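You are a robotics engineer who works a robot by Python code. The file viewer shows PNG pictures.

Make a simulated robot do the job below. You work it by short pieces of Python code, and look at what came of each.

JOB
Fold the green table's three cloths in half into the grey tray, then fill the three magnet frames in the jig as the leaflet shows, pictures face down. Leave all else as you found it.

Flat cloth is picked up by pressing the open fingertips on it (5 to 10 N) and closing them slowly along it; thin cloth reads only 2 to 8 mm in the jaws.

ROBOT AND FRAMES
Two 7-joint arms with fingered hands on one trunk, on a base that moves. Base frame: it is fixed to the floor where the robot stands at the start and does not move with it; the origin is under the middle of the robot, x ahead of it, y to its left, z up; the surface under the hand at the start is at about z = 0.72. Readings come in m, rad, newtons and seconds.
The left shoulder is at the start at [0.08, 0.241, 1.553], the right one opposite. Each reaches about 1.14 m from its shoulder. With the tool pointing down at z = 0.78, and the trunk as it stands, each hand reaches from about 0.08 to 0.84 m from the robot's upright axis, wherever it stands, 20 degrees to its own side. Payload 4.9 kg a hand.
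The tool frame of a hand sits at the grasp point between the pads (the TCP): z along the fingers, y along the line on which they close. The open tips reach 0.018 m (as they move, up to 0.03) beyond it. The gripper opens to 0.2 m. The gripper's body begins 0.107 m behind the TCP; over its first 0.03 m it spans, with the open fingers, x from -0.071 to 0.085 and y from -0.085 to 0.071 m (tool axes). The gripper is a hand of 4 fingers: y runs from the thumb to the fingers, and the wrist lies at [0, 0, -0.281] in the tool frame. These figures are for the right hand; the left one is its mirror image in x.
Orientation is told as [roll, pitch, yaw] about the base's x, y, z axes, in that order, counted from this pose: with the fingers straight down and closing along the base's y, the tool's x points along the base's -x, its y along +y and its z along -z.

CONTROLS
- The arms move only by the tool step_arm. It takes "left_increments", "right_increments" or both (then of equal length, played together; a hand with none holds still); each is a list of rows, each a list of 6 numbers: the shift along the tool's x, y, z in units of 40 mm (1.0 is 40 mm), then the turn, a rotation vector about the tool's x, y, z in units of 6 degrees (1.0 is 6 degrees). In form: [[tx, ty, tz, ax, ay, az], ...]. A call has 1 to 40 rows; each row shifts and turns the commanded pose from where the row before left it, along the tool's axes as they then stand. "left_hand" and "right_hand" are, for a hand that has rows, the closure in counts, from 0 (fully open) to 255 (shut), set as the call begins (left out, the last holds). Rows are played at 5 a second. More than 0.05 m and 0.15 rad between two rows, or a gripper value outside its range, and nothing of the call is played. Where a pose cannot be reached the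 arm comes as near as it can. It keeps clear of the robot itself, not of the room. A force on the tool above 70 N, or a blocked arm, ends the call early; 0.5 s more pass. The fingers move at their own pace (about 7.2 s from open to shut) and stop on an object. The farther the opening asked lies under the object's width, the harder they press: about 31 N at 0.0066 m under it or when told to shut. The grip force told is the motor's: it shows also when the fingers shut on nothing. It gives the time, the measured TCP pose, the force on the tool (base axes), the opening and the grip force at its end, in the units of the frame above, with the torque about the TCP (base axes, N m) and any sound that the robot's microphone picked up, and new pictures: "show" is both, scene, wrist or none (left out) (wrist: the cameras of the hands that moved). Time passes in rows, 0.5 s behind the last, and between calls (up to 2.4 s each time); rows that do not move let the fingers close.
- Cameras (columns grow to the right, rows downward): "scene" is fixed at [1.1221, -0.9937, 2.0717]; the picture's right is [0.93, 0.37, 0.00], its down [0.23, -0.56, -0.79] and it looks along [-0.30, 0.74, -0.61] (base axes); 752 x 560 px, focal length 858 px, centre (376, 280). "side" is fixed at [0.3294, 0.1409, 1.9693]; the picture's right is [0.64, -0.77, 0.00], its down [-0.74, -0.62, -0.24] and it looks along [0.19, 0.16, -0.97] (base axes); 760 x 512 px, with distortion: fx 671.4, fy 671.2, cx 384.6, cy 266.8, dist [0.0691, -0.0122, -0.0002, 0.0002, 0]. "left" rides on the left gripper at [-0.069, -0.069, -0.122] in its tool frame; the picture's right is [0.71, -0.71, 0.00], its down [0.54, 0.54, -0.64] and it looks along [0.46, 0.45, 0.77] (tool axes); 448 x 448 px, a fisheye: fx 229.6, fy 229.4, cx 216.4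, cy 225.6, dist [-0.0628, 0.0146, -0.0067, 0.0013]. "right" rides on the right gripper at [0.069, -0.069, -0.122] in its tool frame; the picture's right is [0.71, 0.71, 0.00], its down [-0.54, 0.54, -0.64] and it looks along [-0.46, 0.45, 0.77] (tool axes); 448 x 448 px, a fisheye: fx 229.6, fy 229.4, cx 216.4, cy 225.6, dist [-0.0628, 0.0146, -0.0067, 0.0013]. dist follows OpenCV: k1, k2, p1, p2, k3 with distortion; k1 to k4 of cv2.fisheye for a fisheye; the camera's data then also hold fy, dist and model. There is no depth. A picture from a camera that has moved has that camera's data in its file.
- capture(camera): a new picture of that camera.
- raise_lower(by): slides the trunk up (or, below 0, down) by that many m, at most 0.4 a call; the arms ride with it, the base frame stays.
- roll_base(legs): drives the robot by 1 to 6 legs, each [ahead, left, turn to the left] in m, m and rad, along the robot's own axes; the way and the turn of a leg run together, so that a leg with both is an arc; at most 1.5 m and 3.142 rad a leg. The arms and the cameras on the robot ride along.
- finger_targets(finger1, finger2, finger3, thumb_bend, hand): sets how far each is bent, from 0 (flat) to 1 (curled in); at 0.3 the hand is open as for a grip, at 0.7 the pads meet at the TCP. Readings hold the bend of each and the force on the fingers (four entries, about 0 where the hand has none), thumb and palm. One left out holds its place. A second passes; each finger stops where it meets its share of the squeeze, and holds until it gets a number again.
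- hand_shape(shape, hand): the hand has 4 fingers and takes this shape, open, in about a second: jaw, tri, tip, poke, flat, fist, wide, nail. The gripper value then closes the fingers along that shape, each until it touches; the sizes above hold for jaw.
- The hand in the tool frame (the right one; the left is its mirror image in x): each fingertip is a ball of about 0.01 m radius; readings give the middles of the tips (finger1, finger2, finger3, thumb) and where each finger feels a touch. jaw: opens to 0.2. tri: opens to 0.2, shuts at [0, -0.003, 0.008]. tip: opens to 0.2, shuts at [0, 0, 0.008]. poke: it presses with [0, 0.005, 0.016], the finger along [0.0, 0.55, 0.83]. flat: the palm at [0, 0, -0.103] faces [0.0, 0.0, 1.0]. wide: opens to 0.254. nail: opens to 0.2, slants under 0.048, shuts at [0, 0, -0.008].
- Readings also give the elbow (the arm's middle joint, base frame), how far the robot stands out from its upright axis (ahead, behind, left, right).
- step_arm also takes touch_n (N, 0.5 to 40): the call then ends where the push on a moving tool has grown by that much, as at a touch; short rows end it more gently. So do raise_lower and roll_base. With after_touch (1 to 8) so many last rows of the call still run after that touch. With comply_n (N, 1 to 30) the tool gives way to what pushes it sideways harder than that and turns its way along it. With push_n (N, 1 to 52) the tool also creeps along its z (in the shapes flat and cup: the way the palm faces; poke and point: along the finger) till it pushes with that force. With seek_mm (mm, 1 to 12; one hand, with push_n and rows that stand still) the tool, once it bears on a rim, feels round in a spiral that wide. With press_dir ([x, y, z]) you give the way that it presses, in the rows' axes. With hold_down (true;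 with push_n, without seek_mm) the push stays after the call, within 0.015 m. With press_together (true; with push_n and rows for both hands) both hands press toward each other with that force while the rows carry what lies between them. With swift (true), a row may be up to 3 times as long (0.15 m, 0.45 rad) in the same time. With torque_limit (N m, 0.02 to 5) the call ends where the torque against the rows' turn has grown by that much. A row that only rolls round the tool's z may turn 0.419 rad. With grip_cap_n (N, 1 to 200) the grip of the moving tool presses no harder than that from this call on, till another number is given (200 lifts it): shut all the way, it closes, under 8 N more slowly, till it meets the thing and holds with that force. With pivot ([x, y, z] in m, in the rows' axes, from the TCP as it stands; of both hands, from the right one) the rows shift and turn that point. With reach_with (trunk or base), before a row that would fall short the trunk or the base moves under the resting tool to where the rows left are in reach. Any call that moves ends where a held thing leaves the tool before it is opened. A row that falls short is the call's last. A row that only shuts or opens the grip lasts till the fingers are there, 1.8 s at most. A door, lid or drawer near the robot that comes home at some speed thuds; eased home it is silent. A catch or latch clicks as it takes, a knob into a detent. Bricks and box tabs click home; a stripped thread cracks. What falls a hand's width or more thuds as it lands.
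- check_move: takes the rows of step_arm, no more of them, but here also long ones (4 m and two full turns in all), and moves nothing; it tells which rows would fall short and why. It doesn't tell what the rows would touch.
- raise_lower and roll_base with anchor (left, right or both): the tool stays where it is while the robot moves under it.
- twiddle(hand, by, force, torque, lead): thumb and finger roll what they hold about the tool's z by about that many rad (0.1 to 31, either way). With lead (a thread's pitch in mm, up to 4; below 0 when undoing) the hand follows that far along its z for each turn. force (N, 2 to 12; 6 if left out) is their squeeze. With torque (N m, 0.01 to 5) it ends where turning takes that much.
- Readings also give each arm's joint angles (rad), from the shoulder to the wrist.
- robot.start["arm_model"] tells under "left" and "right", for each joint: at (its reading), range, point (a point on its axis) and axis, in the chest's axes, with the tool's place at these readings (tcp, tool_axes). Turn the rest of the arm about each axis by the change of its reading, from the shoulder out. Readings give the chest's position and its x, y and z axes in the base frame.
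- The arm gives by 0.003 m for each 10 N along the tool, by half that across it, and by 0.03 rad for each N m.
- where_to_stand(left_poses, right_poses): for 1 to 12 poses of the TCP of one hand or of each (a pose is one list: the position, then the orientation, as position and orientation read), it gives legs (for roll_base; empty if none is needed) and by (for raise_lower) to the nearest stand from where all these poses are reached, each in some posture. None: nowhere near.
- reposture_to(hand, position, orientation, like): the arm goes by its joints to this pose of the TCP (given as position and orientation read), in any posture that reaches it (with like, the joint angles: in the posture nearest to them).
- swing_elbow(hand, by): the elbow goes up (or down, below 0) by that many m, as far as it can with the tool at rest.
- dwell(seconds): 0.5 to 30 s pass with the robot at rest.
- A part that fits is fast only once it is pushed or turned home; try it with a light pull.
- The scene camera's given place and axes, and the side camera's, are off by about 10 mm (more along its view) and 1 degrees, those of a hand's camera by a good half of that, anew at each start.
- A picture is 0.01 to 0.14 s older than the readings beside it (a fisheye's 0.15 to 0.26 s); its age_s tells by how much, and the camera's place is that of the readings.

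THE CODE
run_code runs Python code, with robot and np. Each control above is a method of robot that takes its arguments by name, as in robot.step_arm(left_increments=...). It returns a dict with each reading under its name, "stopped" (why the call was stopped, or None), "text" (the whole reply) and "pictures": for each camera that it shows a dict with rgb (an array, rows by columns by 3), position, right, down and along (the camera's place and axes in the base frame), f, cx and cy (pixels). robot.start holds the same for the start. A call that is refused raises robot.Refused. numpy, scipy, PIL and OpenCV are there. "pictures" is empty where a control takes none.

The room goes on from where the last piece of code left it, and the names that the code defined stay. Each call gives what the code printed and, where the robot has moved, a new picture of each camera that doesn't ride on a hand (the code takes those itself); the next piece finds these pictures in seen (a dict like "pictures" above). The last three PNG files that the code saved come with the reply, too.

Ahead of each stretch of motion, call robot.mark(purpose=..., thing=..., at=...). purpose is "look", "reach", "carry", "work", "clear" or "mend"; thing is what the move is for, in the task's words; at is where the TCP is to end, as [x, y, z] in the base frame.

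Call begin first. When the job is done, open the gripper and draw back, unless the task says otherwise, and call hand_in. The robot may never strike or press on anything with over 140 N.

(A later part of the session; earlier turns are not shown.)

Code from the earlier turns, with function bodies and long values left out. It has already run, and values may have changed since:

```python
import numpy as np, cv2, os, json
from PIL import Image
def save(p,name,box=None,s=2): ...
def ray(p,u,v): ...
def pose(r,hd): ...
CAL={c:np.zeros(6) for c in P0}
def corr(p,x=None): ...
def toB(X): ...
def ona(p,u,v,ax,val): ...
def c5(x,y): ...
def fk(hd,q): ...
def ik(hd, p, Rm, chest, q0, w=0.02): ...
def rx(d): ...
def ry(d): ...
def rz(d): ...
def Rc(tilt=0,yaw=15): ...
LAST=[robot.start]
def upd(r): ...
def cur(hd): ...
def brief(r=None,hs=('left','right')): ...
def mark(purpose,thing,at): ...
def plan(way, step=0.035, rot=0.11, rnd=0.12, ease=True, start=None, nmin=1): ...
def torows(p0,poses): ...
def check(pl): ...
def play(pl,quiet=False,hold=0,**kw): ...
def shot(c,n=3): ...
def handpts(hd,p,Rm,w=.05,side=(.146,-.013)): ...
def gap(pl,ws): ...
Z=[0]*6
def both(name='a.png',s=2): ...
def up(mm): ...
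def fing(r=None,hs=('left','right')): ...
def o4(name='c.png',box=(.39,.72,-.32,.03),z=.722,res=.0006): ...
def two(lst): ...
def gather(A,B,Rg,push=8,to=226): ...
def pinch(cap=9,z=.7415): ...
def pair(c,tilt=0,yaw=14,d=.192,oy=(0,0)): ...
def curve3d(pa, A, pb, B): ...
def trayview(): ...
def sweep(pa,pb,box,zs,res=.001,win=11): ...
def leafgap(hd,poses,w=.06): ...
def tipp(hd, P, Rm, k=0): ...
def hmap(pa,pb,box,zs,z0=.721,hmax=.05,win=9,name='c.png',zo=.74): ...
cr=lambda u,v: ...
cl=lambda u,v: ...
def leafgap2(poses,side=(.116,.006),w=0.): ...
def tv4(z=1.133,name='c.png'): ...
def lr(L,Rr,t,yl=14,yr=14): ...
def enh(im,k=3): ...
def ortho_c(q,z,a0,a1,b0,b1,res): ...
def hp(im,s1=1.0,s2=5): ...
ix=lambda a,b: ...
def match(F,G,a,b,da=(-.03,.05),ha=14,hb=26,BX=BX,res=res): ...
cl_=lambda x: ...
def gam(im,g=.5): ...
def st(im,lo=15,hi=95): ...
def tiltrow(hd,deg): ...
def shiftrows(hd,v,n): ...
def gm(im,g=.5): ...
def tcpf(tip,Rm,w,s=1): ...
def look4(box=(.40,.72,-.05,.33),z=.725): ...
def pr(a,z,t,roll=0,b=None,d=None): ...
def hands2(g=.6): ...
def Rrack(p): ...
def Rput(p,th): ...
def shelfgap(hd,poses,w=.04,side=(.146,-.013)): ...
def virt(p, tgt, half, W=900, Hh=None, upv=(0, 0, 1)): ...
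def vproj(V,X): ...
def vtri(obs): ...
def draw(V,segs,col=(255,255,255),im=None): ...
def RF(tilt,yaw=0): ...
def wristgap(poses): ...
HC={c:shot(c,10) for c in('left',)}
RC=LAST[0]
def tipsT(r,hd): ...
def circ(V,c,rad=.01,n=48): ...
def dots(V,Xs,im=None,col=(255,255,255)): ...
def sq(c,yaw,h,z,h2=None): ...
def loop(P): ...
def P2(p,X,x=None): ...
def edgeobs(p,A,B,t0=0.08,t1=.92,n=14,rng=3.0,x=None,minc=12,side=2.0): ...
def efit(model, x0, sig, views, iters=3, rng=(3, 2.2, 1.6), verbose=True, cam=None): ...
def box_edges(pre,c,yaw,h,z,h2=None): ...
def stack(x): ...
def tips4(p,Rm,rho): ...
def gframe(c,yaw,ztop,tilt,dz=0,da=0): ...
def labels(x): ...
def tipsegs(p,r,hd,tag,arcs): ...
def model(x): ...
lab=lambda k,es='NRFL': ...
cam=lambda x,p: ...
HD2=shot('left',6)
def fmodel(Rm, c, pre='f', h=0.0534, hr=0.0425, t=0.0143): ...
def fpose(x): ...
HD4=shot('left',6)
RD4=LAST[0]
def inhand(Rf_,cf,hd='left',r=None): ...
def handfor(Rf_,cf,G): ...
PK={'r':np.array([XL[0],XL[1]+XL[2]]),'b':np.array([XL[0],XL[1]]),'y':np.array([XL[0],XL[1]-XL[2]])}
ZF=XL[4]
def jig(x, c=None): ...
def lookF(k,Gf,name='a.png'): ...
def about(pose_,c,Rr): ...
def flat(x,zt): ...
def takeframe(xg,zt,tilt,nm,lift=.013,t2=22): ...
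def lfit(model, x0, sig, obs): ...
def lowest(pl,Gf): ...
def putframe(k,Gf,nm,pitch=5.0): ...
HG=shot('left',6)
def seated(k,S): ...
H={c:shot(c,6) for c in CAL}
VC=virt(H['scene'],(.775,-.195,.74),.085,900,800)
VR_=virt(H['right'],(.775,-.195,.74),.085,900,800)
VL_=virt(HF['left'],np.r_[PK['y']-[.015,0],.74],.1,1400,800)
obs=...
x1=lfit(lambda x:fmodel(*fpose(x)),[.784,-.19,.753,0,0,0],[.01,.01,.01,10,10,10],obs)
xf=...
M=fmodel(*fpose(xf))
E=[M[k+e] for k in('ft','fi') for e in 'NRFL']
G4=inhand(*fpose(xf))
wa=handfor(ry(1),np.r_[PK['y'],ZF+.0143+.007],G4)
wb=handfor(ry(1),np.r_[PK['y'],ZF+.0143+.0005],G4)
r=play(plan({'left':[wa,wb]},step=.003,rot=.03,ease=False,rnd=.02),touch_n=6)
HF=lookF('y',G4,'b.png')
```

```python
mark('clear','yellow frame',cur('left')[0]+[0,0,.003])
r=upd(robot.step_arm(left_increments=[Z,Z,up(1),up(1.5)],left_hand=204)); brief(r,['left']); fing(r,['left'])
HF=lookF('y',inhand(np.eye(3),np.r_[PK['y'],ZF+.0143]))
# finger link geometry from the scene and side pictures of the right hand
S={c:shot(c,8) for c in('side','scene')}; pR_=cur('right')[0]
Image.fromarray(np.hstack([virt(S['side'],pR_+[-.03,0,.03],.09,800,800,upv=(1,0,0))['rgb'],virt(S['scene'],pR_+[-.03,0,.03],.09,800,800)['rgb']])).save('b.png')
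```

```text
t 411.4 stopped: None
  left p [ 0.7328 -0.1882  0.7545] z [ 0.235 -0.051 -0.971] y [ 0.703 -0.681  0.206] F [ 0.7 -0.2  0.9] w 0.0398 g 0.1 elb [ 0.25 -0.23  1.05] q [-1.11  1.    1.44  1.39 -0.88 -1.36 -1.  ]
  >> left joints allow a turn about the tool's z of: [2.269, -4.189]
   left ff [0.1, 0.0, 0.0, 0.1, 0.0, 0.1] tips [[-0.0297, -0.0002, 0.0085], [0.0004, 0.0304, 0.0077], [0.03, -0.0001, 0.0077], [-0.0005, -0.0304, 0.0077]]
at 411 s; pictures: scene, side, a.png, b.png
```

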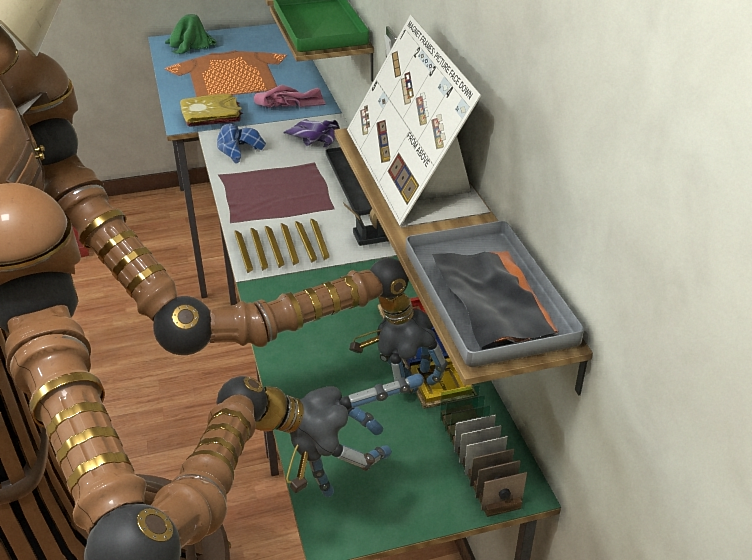

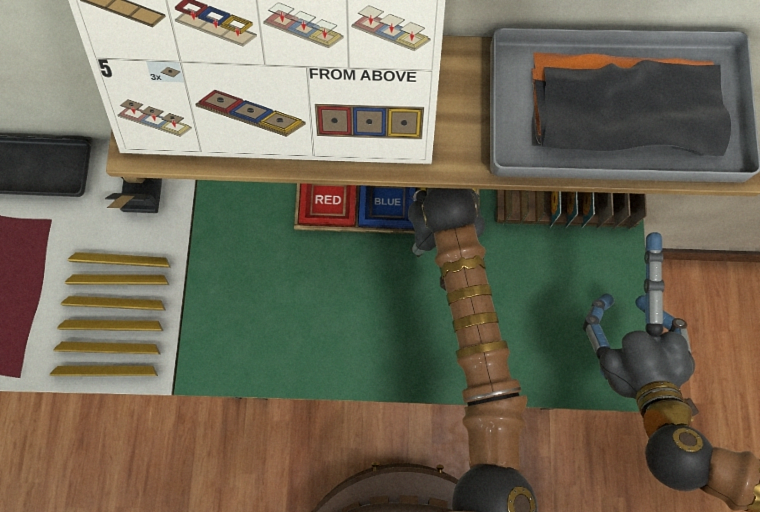

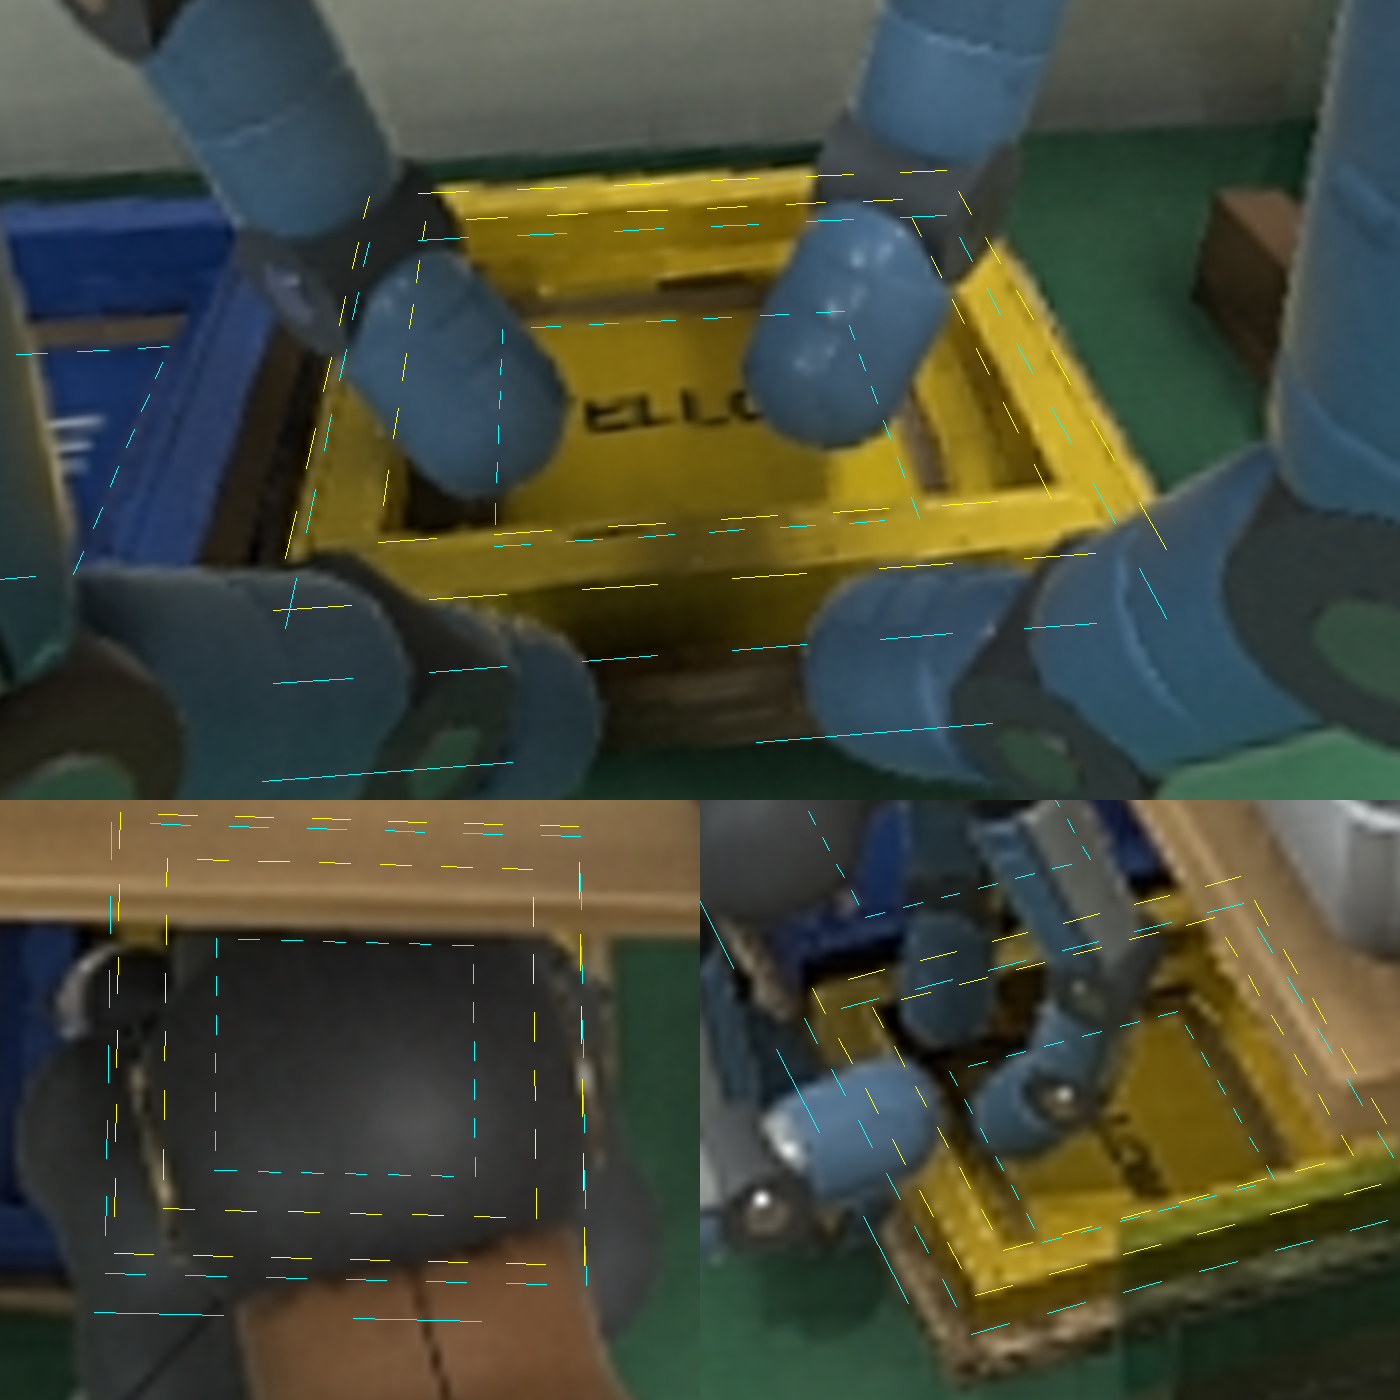

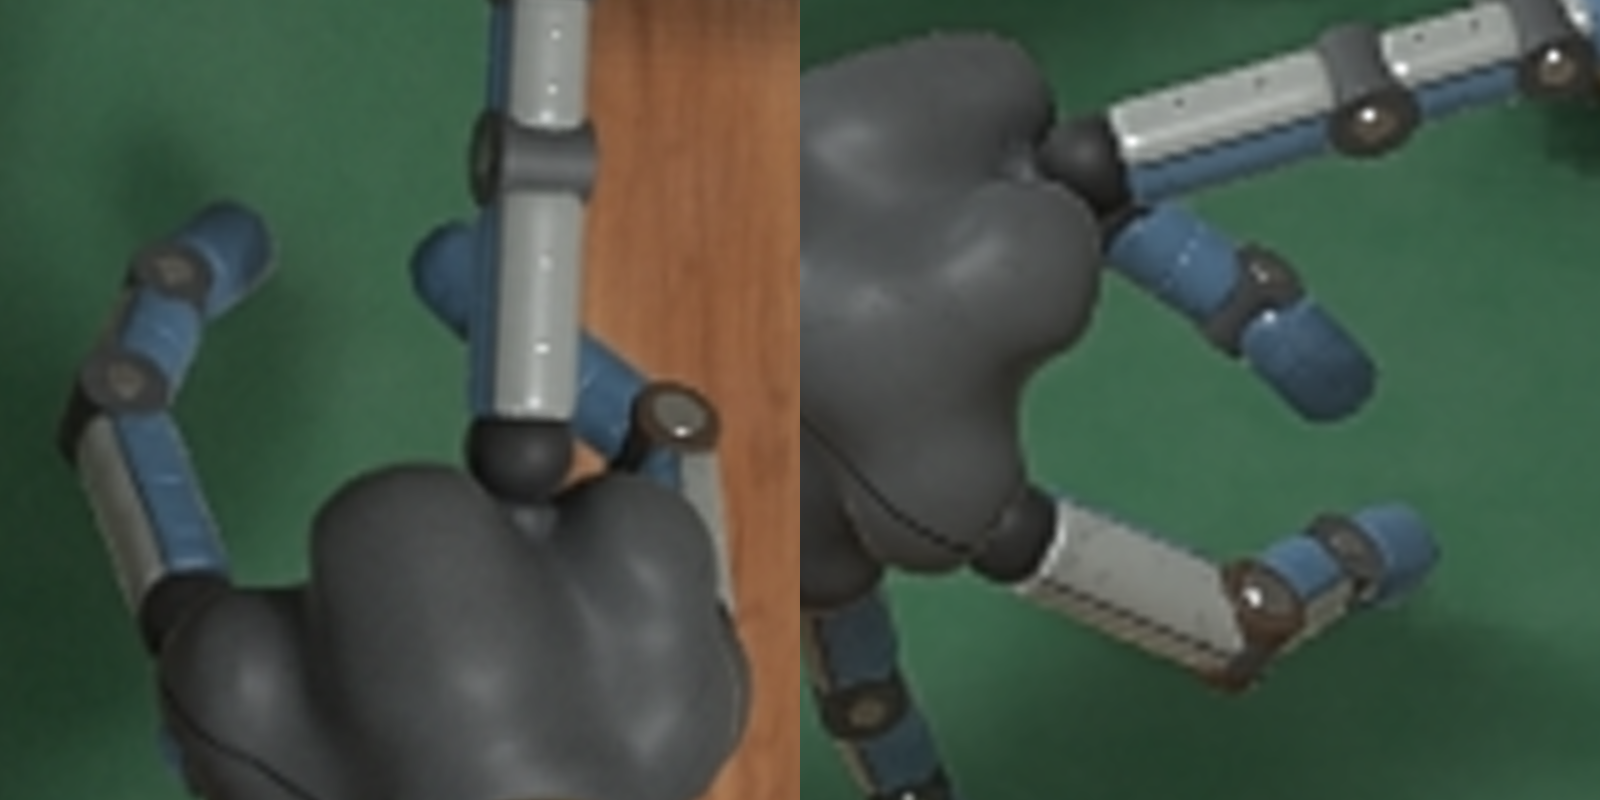

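```python
def intool(p,r,hd,u,v,ax,val):
    o,d=ray(corr(p),u,v); pt,Rm=pose(r,hd); o=Rm.T@(o-pt); d=Rm.T@d; return (o+d*(val-o[ax])/d[ax]).round(4)
for nm,u,v,ax,val in (('thPIP',783,430,0,-.0135),('thDIP',635,440,0,-.012),('f1PIP',252,433,1,-.013),('f1DIP',378,400,1,-.0115),('f2DIP',380,635,0,-.0115),('f2PIP',318,757,0,-.013),('f3DIP',668,630,1,-.0115),('f3PIP',722,762,1,-.013)):
    print(nm,intool(HC['left'],RC,'left',u/2.5,v/2.5,ax,val))
print(RC['left_fingertips'])
save(HD4,'a.png',s=2.5); print(RD4['left_fingertips'])
```

```text
thPIP [-0.0135 -0.0695 -0.0523]
thDIP [-0.012  -0.0456 -0.024 ]
f1PIP [-0.0667 -0.013  -0.0486]
f1DIP [-0.0512 -0.0115 -0.0125]
f2DIP [-0.0115  0.0411 -0.0186]
f2PIP [-0.013   0.0583 -0.0522]
f3DIP [ 0.0486 -0.0115 -0.0105]
f3PIP [ 0.0625 -0.013  -0.0498]
[[-0.0288, 0.0002, 0.0072], [-0.0006, 0.0298, 0.0079], [0.0289, -0.0001, 0.0081], [0.0, -0.0307, 0.008]]
[[-0.0128, -0.0025, 0.0032], [0.0041, 0.0201, 0.006], [0.0198, 0.0049, 0.0064], [-0.0002, -0.0147, 0.0036]]
at 411 s; pictures: a.png
```

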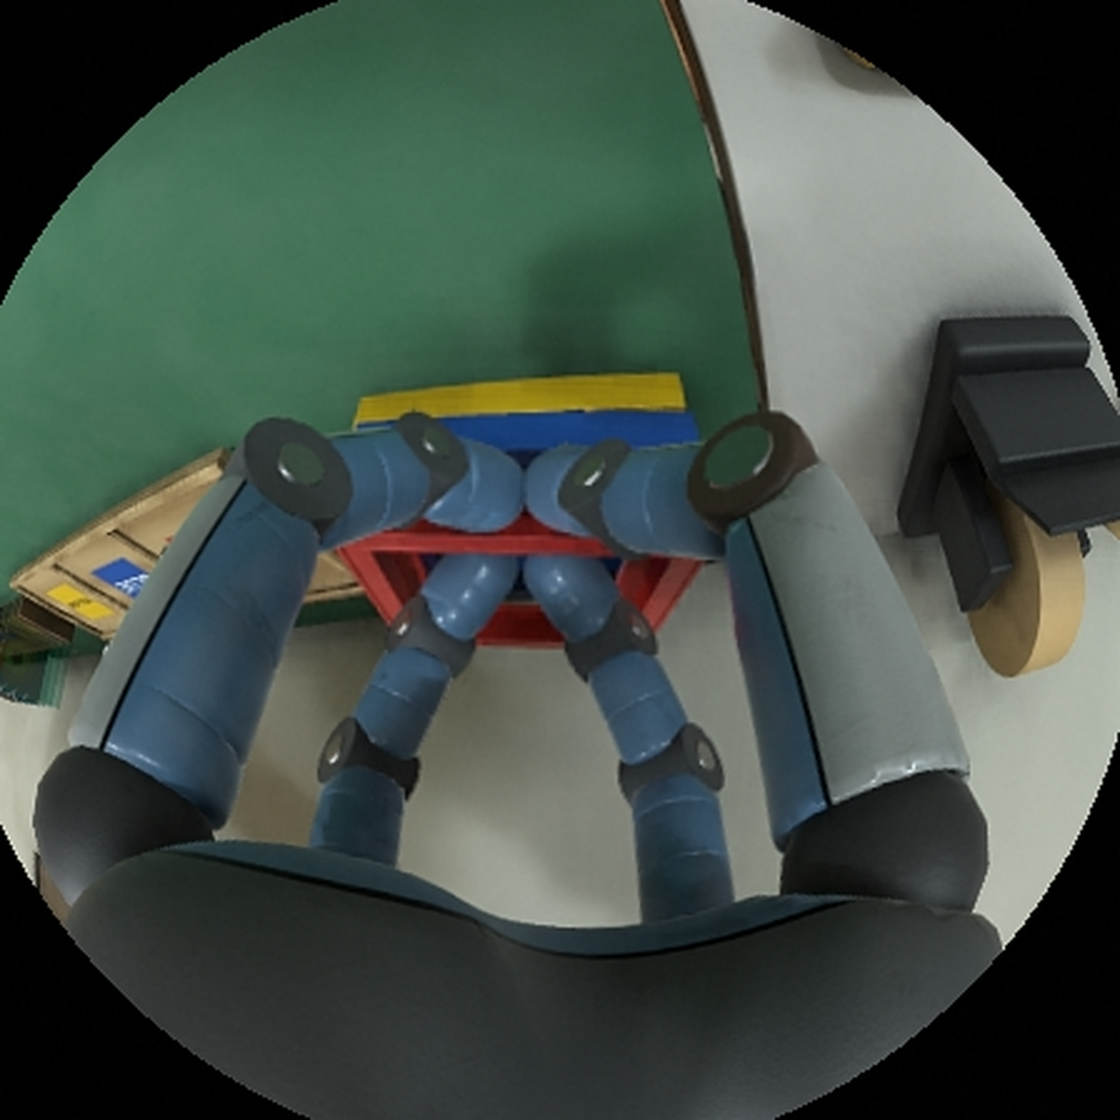

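```python
V=virt(HG,(.80,.205,.73),.07,1400,900); 
V2=virt(HF['left'],(.80,-.215,.735),.045,1400,700)
Image.fromarray(np.vstack([gm(V['rgb'],1.2),gm(V2['rgb'],1.2)])).save('a.png')
Image.fromarray(np.vstack([gm(virt(HD2,(.81,.18,.757),.04,1400,700)['rgb'],.7),gm(virt(HF['left'],(.80,-.125,.735),.04,1400,700)['rgb'],.7)])).save('b.png')
```

```text
at 411 s; pictures: a.png, b.png
```

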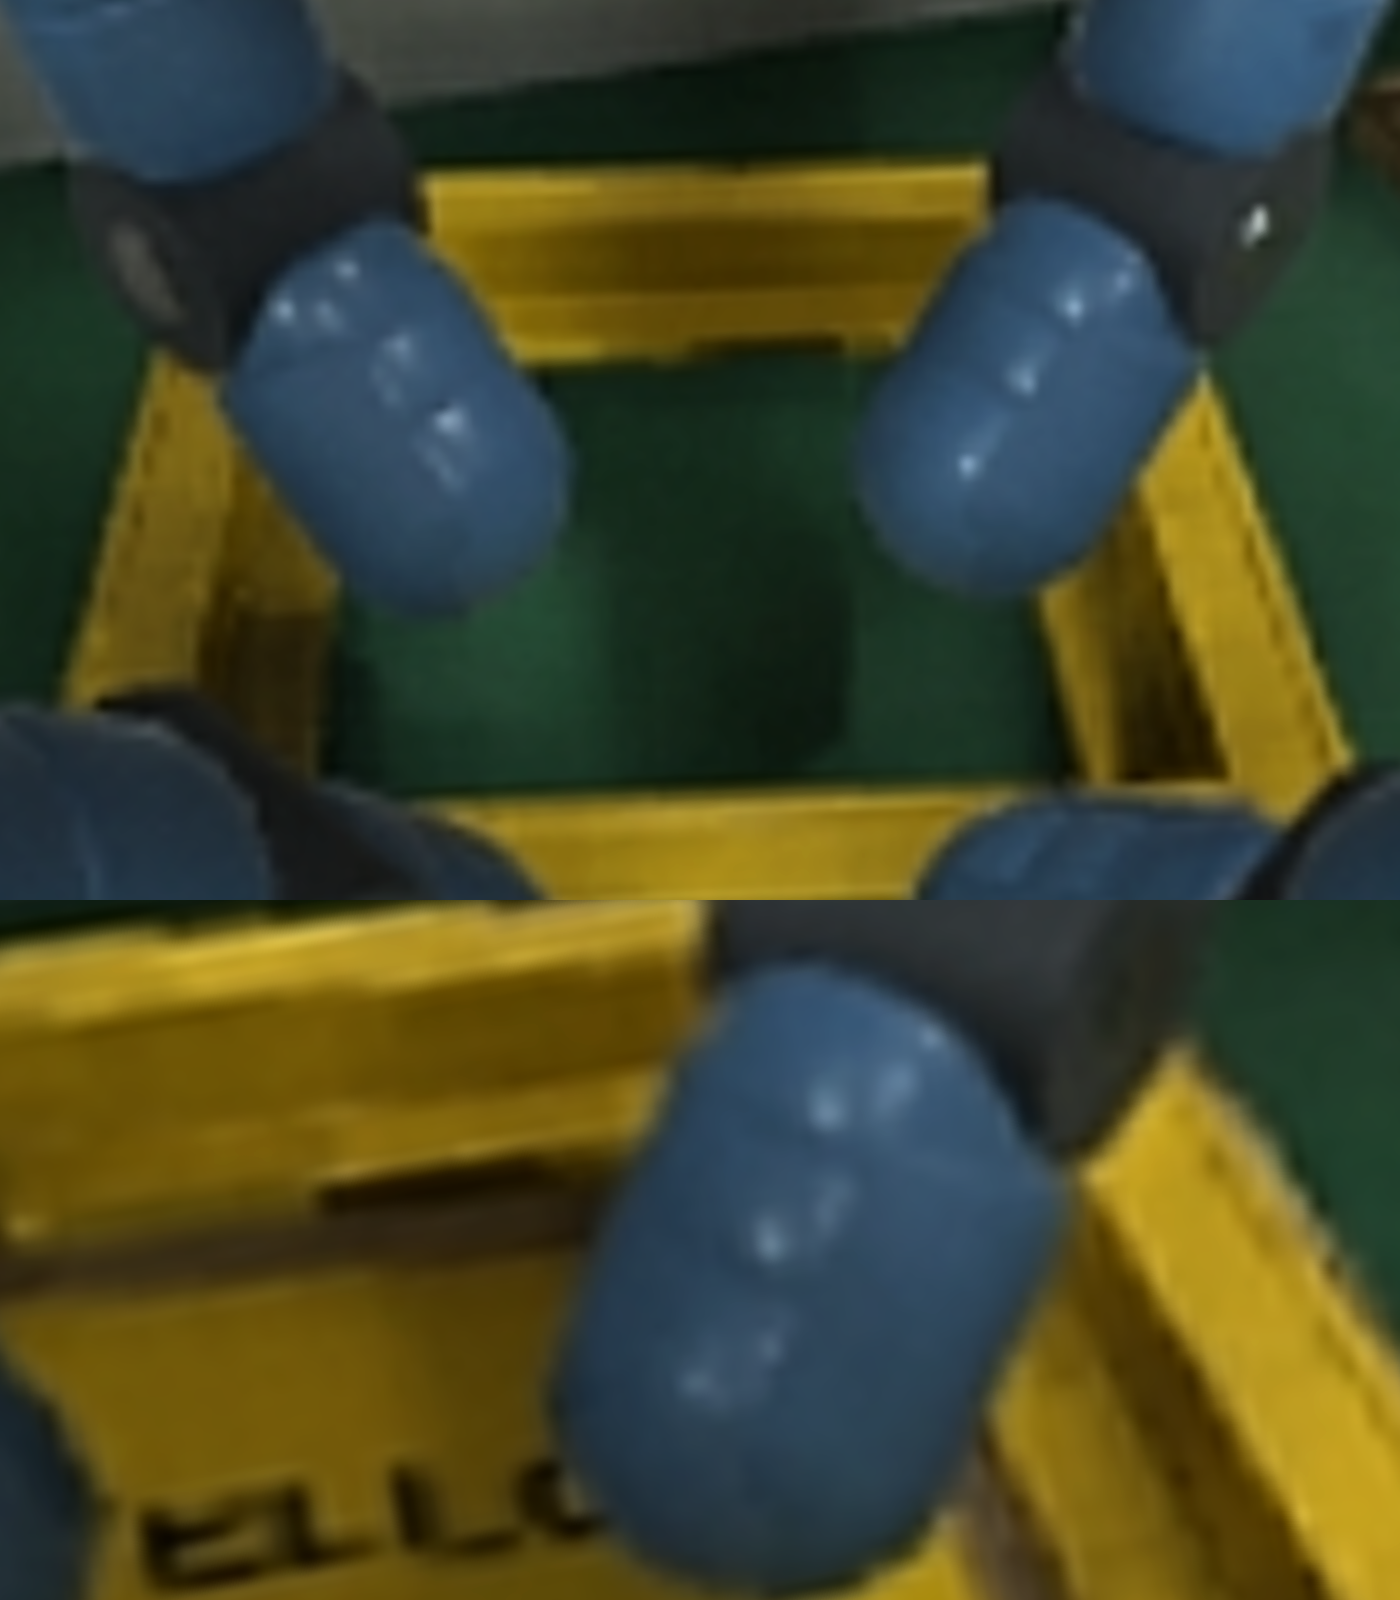

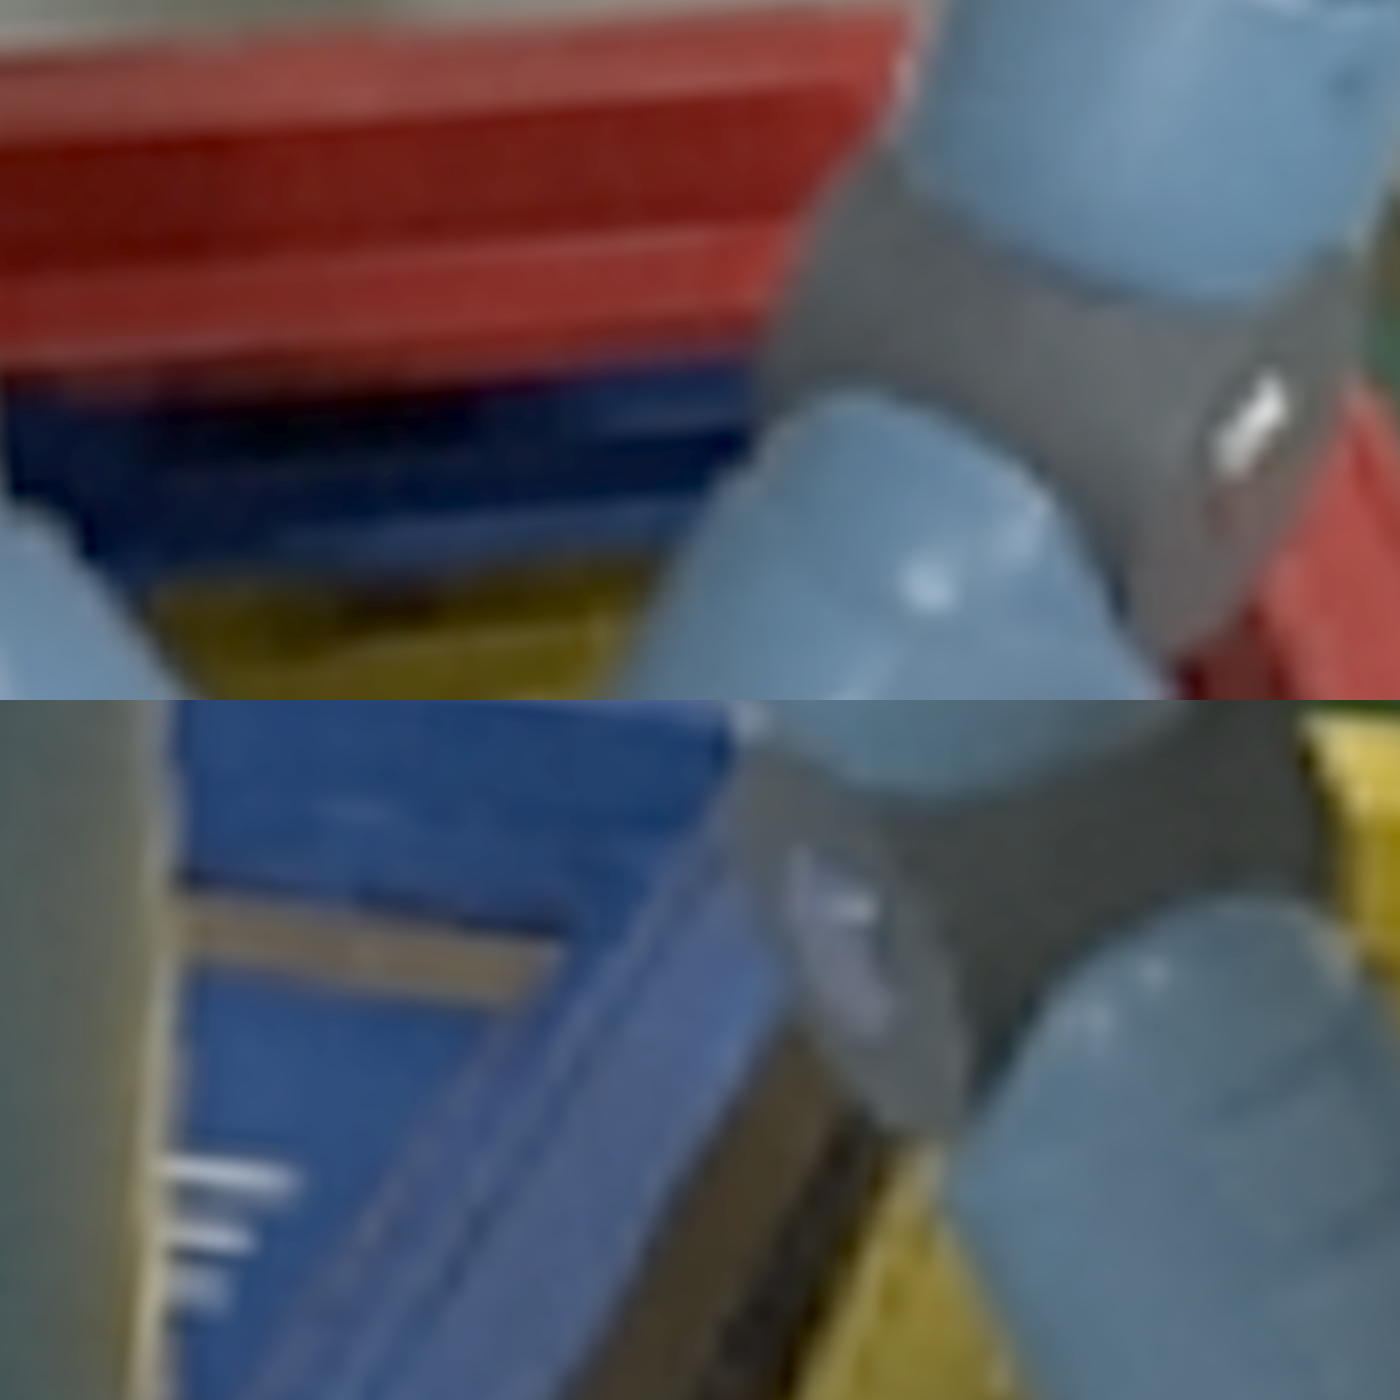

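```python
def hand4(hd,p,Rm,rho):
    sx=1 if hd=='right' else -1; out=[]
    def seg(a,b,r,n=6):
        for t in np.linspace(0,1,n): out.append([*(np.array(a)*(1-t)+np.array(b)*t),r])
    k=(rho-.03)
    for d,steep in(((1,0),0),((-1,0),0),((0,1),1),((0,-1),1)):
        f=lambda r,z:(d[0]*r,d[1]*r,z)
        dip=f(rho+(.015 if steep else .021)-.2*k,(-.020 if steep else -.012)-.05*k); pip=f(.066+.33*k,-.05)
        seg(f(rho,.008),dip,.0105); seg(dip,pip,.012); seg(pip,f(.052,-.11),.013); seg(f(.045,-.125),f(.045,-.135),.027,2)
    seg((0,0,-.14),(0,0,-.14),.052,1); seg((0,0,-.17),(0,0,-.281),.04,4); seg((0,0,-.281),(0,0,-.281),.047,1)
    seg((sx*.069,-.069,-.122),(sx*.072,-.072,-.135),.018,2)
    o=np.array(out); o[:,:3]=o[:,:3]@Rm.T+p; return o
def boxd(A,lo,hi): 
    d=np.maximum(0,np.maximum(np.array(lo)-A[:,:3],A[:,:3]-np.array(hi))); return (np.linalg.norm(d,axis=1)-A[:,3]).min()
PB=[-.3055,-.3355,-.366,-.394,-.4245,-.4535,-.486,-.5155,-.5445]
def obst(i0):
    O={'table':((.401,-.574,0),(.893,.9,.721)),'jig':((.722,-.257,.7),(.847,.1,.731)),'frames':((.730,-.249,.7),(.839,.093,.7412)),'rack':((.743,-.56,.7),(.825,-.295,.739)),'shelf':((.674,-.6,1.106),(.9,.35,1.151)),'wall':((.893,-2,0),(1,2,3))}
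    for i in range(i0,9): O['p%d'%i]=((.7415,PB[i]-.001,.726),(.826,PB[i]+.001,.8105))
    return O
def clear(hd,poses,rho,i0,skip=()):
    rho=np.broadcast_to(rho,(len(poses),)); res={}
    for (p,Rm),r_ in zip(poses,rho):
        A=hand4(hd,p,Rm,r_)
        for k,(lo,hi) in obst(i0).items(): res[k]=min(res.get(k,9),boxd(A,lo,hi))
    return {k:round(float(v),4) for k,v in res.items() if v<.03 and k not in skip}
def RP(p=10,lam=0): return rz(-lam)@Rrack(p)@rz(-45)
def gplate(b,lam=12,depth=.011,z=.777,p=10,back=0,a0=.7415):
    Rm=RP(p,lam); return np.array([a0+depth,b,z])-Rm[:,2]*(.008+back),Rm
g=gplate(PB[0]+.001); print(g, g[1]@[.069,-.069,-.122]); print(clear('right',[g],.0205,0)); print(tips4(*g,.0205))
pL_,RL_=cur('left')
wayL=[(pL_+[-.003,.003,.022],RF(18,0)),((.66,-.02,.83),RF(28,-10)),((.55,.30,.90),RF(30,-35))]
pre=gplate(PB[0]+.001,back=.04)
pR_,RR_=cur('right')
wayR=[(pR_+[.003,.005,0],RP(34,0)@rz(40)),((.60,-.40,.875),RP(24,5)@rz(18)),pre]
pl=plan({'left':wayL,'right':wayR},step=[.008,.02,.02],rot=.04,rnd=.2); n=len(pl['left'][0]); print(n)
rho=np.maximum(.0205,.11-.0139*.2*np.arange(n))
print(clear('right',pl['right'][1],rho,0),clear('left',pl['left'][1][2:],.03,0),rho[-1])
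print(min((np.linalg.norm(A[:,None,:3]-B[None,:,:3],axis=2)-A[:,None,3]-B[None,:,3]).min() for A,B in [(hand4('left',*l,.03),hand4('right',*r_,q)) for l,r_,q in zip(pl['left'][1],pl['right'][1],rho)]))
check(pl)
```

```text
(array([ 0.7448, -0.3029,  0.7784]), array([[-0.2671,  0.0269,  0.9633],
       [-0.6661,  0.7172, -0.2048],
       [-0.6964, -0.6964, -0.1736]])) [-0.1378 -0.0705  0.0212]
{'table': 0.0093, 'jig': 0.0092, 'frames': 0.0098, 'rack': 0.009, 'p0': 0.0012, 'p1': 0.0021, 'p2': 0.0285}
[[ 0.747  -0.3182  0.7627]
 [ 0.7531 -0.2898  0.7627]
 [ 0.758  -0.2908  0.7913]
 [ 0.7519 -0.3192  0.7913]]
32
{'table': 0.0155, 'p0': 0.0185, 'p1': 0.0243} {'table': 0.0254, 'jig': 0.0177, 'frames': 0.0144, 'shelf': 0.0243} 0.023820000000000008
0.13921899303268448
CHECK 32 every row is in reach
left fingertips at the last pose, as now bent (base frame): [[0.238, 0.552, 0.883], [0.275, 0.554, 0.904], [0.273, 0.596, 0.904], [0.236, 0.595, 0.883]]
right fingertips at the last pose, as now bent (base frame): [[0.757, 0.093, 0.686], [0.736, 0.218, 0.766], [0.7, 0.295, 0.89], [0.758, 0.187, 0.803]]
at 411 s; pictures: scene, side
```

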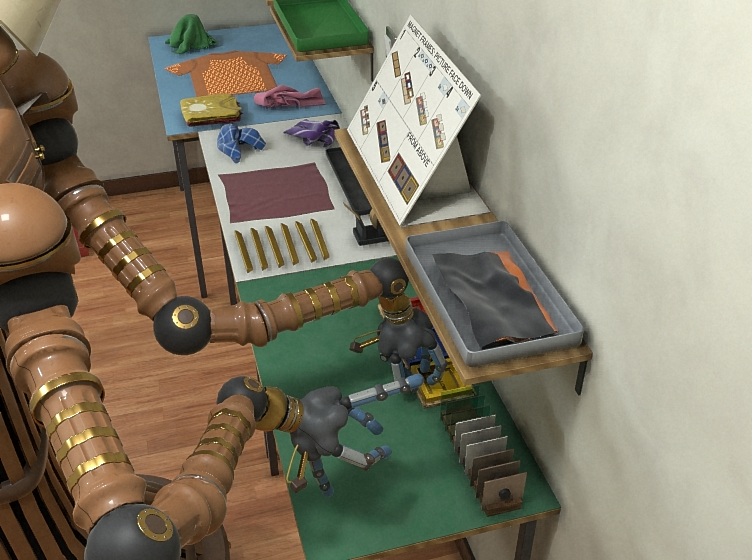

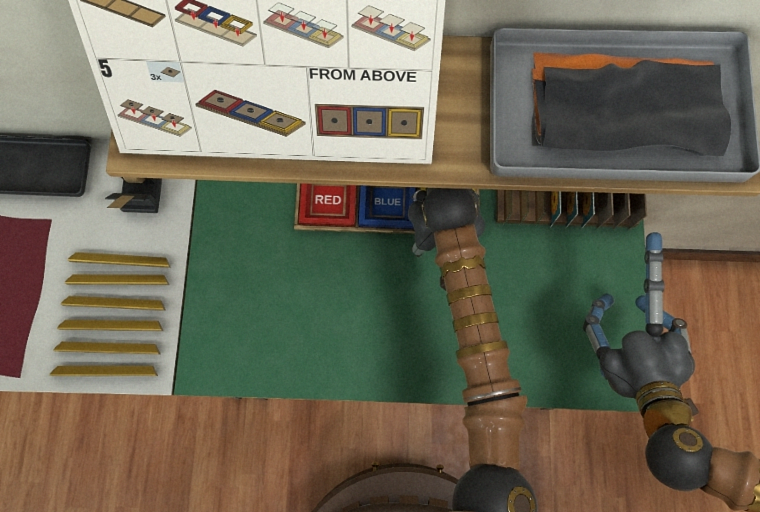

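```python
mark('reach','first clear pane',g[0])
r=upd(robot.hand_shape(shape='jaw',hand='right'))
pl=plan({'left':wayL,'right':wayR},step=[.008,.02,.02],rot=.04,rnd=.2)
r=play(pl,right_hand=228,hold=1); fing(r,['right'])
HR={c:shot(c,10) for c in CAL}; RR1=LAST[0]
save(gm(HR['right']['rgb'],.75),'b.png',s=2.5)
V=virt(HR['right'],(.77,-.32,.77),.09,1300,1000); im=gm(V['rgb'],.75)
def pedges(b,a0=.7415,z0=.726,s=.0845): 
    P=[np.array(q) for q in((a0,b,z0),(a0,b,z0+s),(a0+s,b,z0+s),(a0+s,b,z0))]; return loop(P)
for i in range(4): im=draw(V,pedges(PB[i]),im=im,col=(255,255,0))
for c in tipsT(RR1,'right'): im=dots(V,circ(V,c),im)
save(im,'a.png',s=1)
```

```text
t 419.8 stopped: None
  left p [0.5503 0.3008 0.9001] z [ 0.405 -0.288 -0.868] y [ 0.099 -0.93   0.355] F [ 0.4 -1.1  0.4] w 0.0396 g 0.1 elb [ 0.45 -0.03  1.12] q [-0.4   1.2   1.68  2.11 -0.78 -2.01 -2.99]
  right p [ 0.7067 -0.2948  0.7858] z [ 0.964 -0.203 -0.171] y [ 0.027  0.716 -0.697] F [-0.3  0.1 -1.8] w 0.0205 g 0.0 elb [ 0.38 -0.59  1.05] q [ 0.63  1.08 -2.26  1.77 -0.49 -1.61 -0.3 ]
  >> left joints allow a turn about the tool's z of: [0.0, -6.283]
  >> right joints allow a turn about the tool's z of: [4.014, -3.142]
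   right ff [0.0, 0.1, 0.0, 0.1, 0.0, 0.0] tips [[0.0196, 0.0001, 0.0077], [0.0002, 0.02, 0.0077], [-0.0206, 0.0002, 0.0079], [-0.0004, -0.0197, 0.0077]]
at 420 s; pictures: scene, side, b.png, a.png
```

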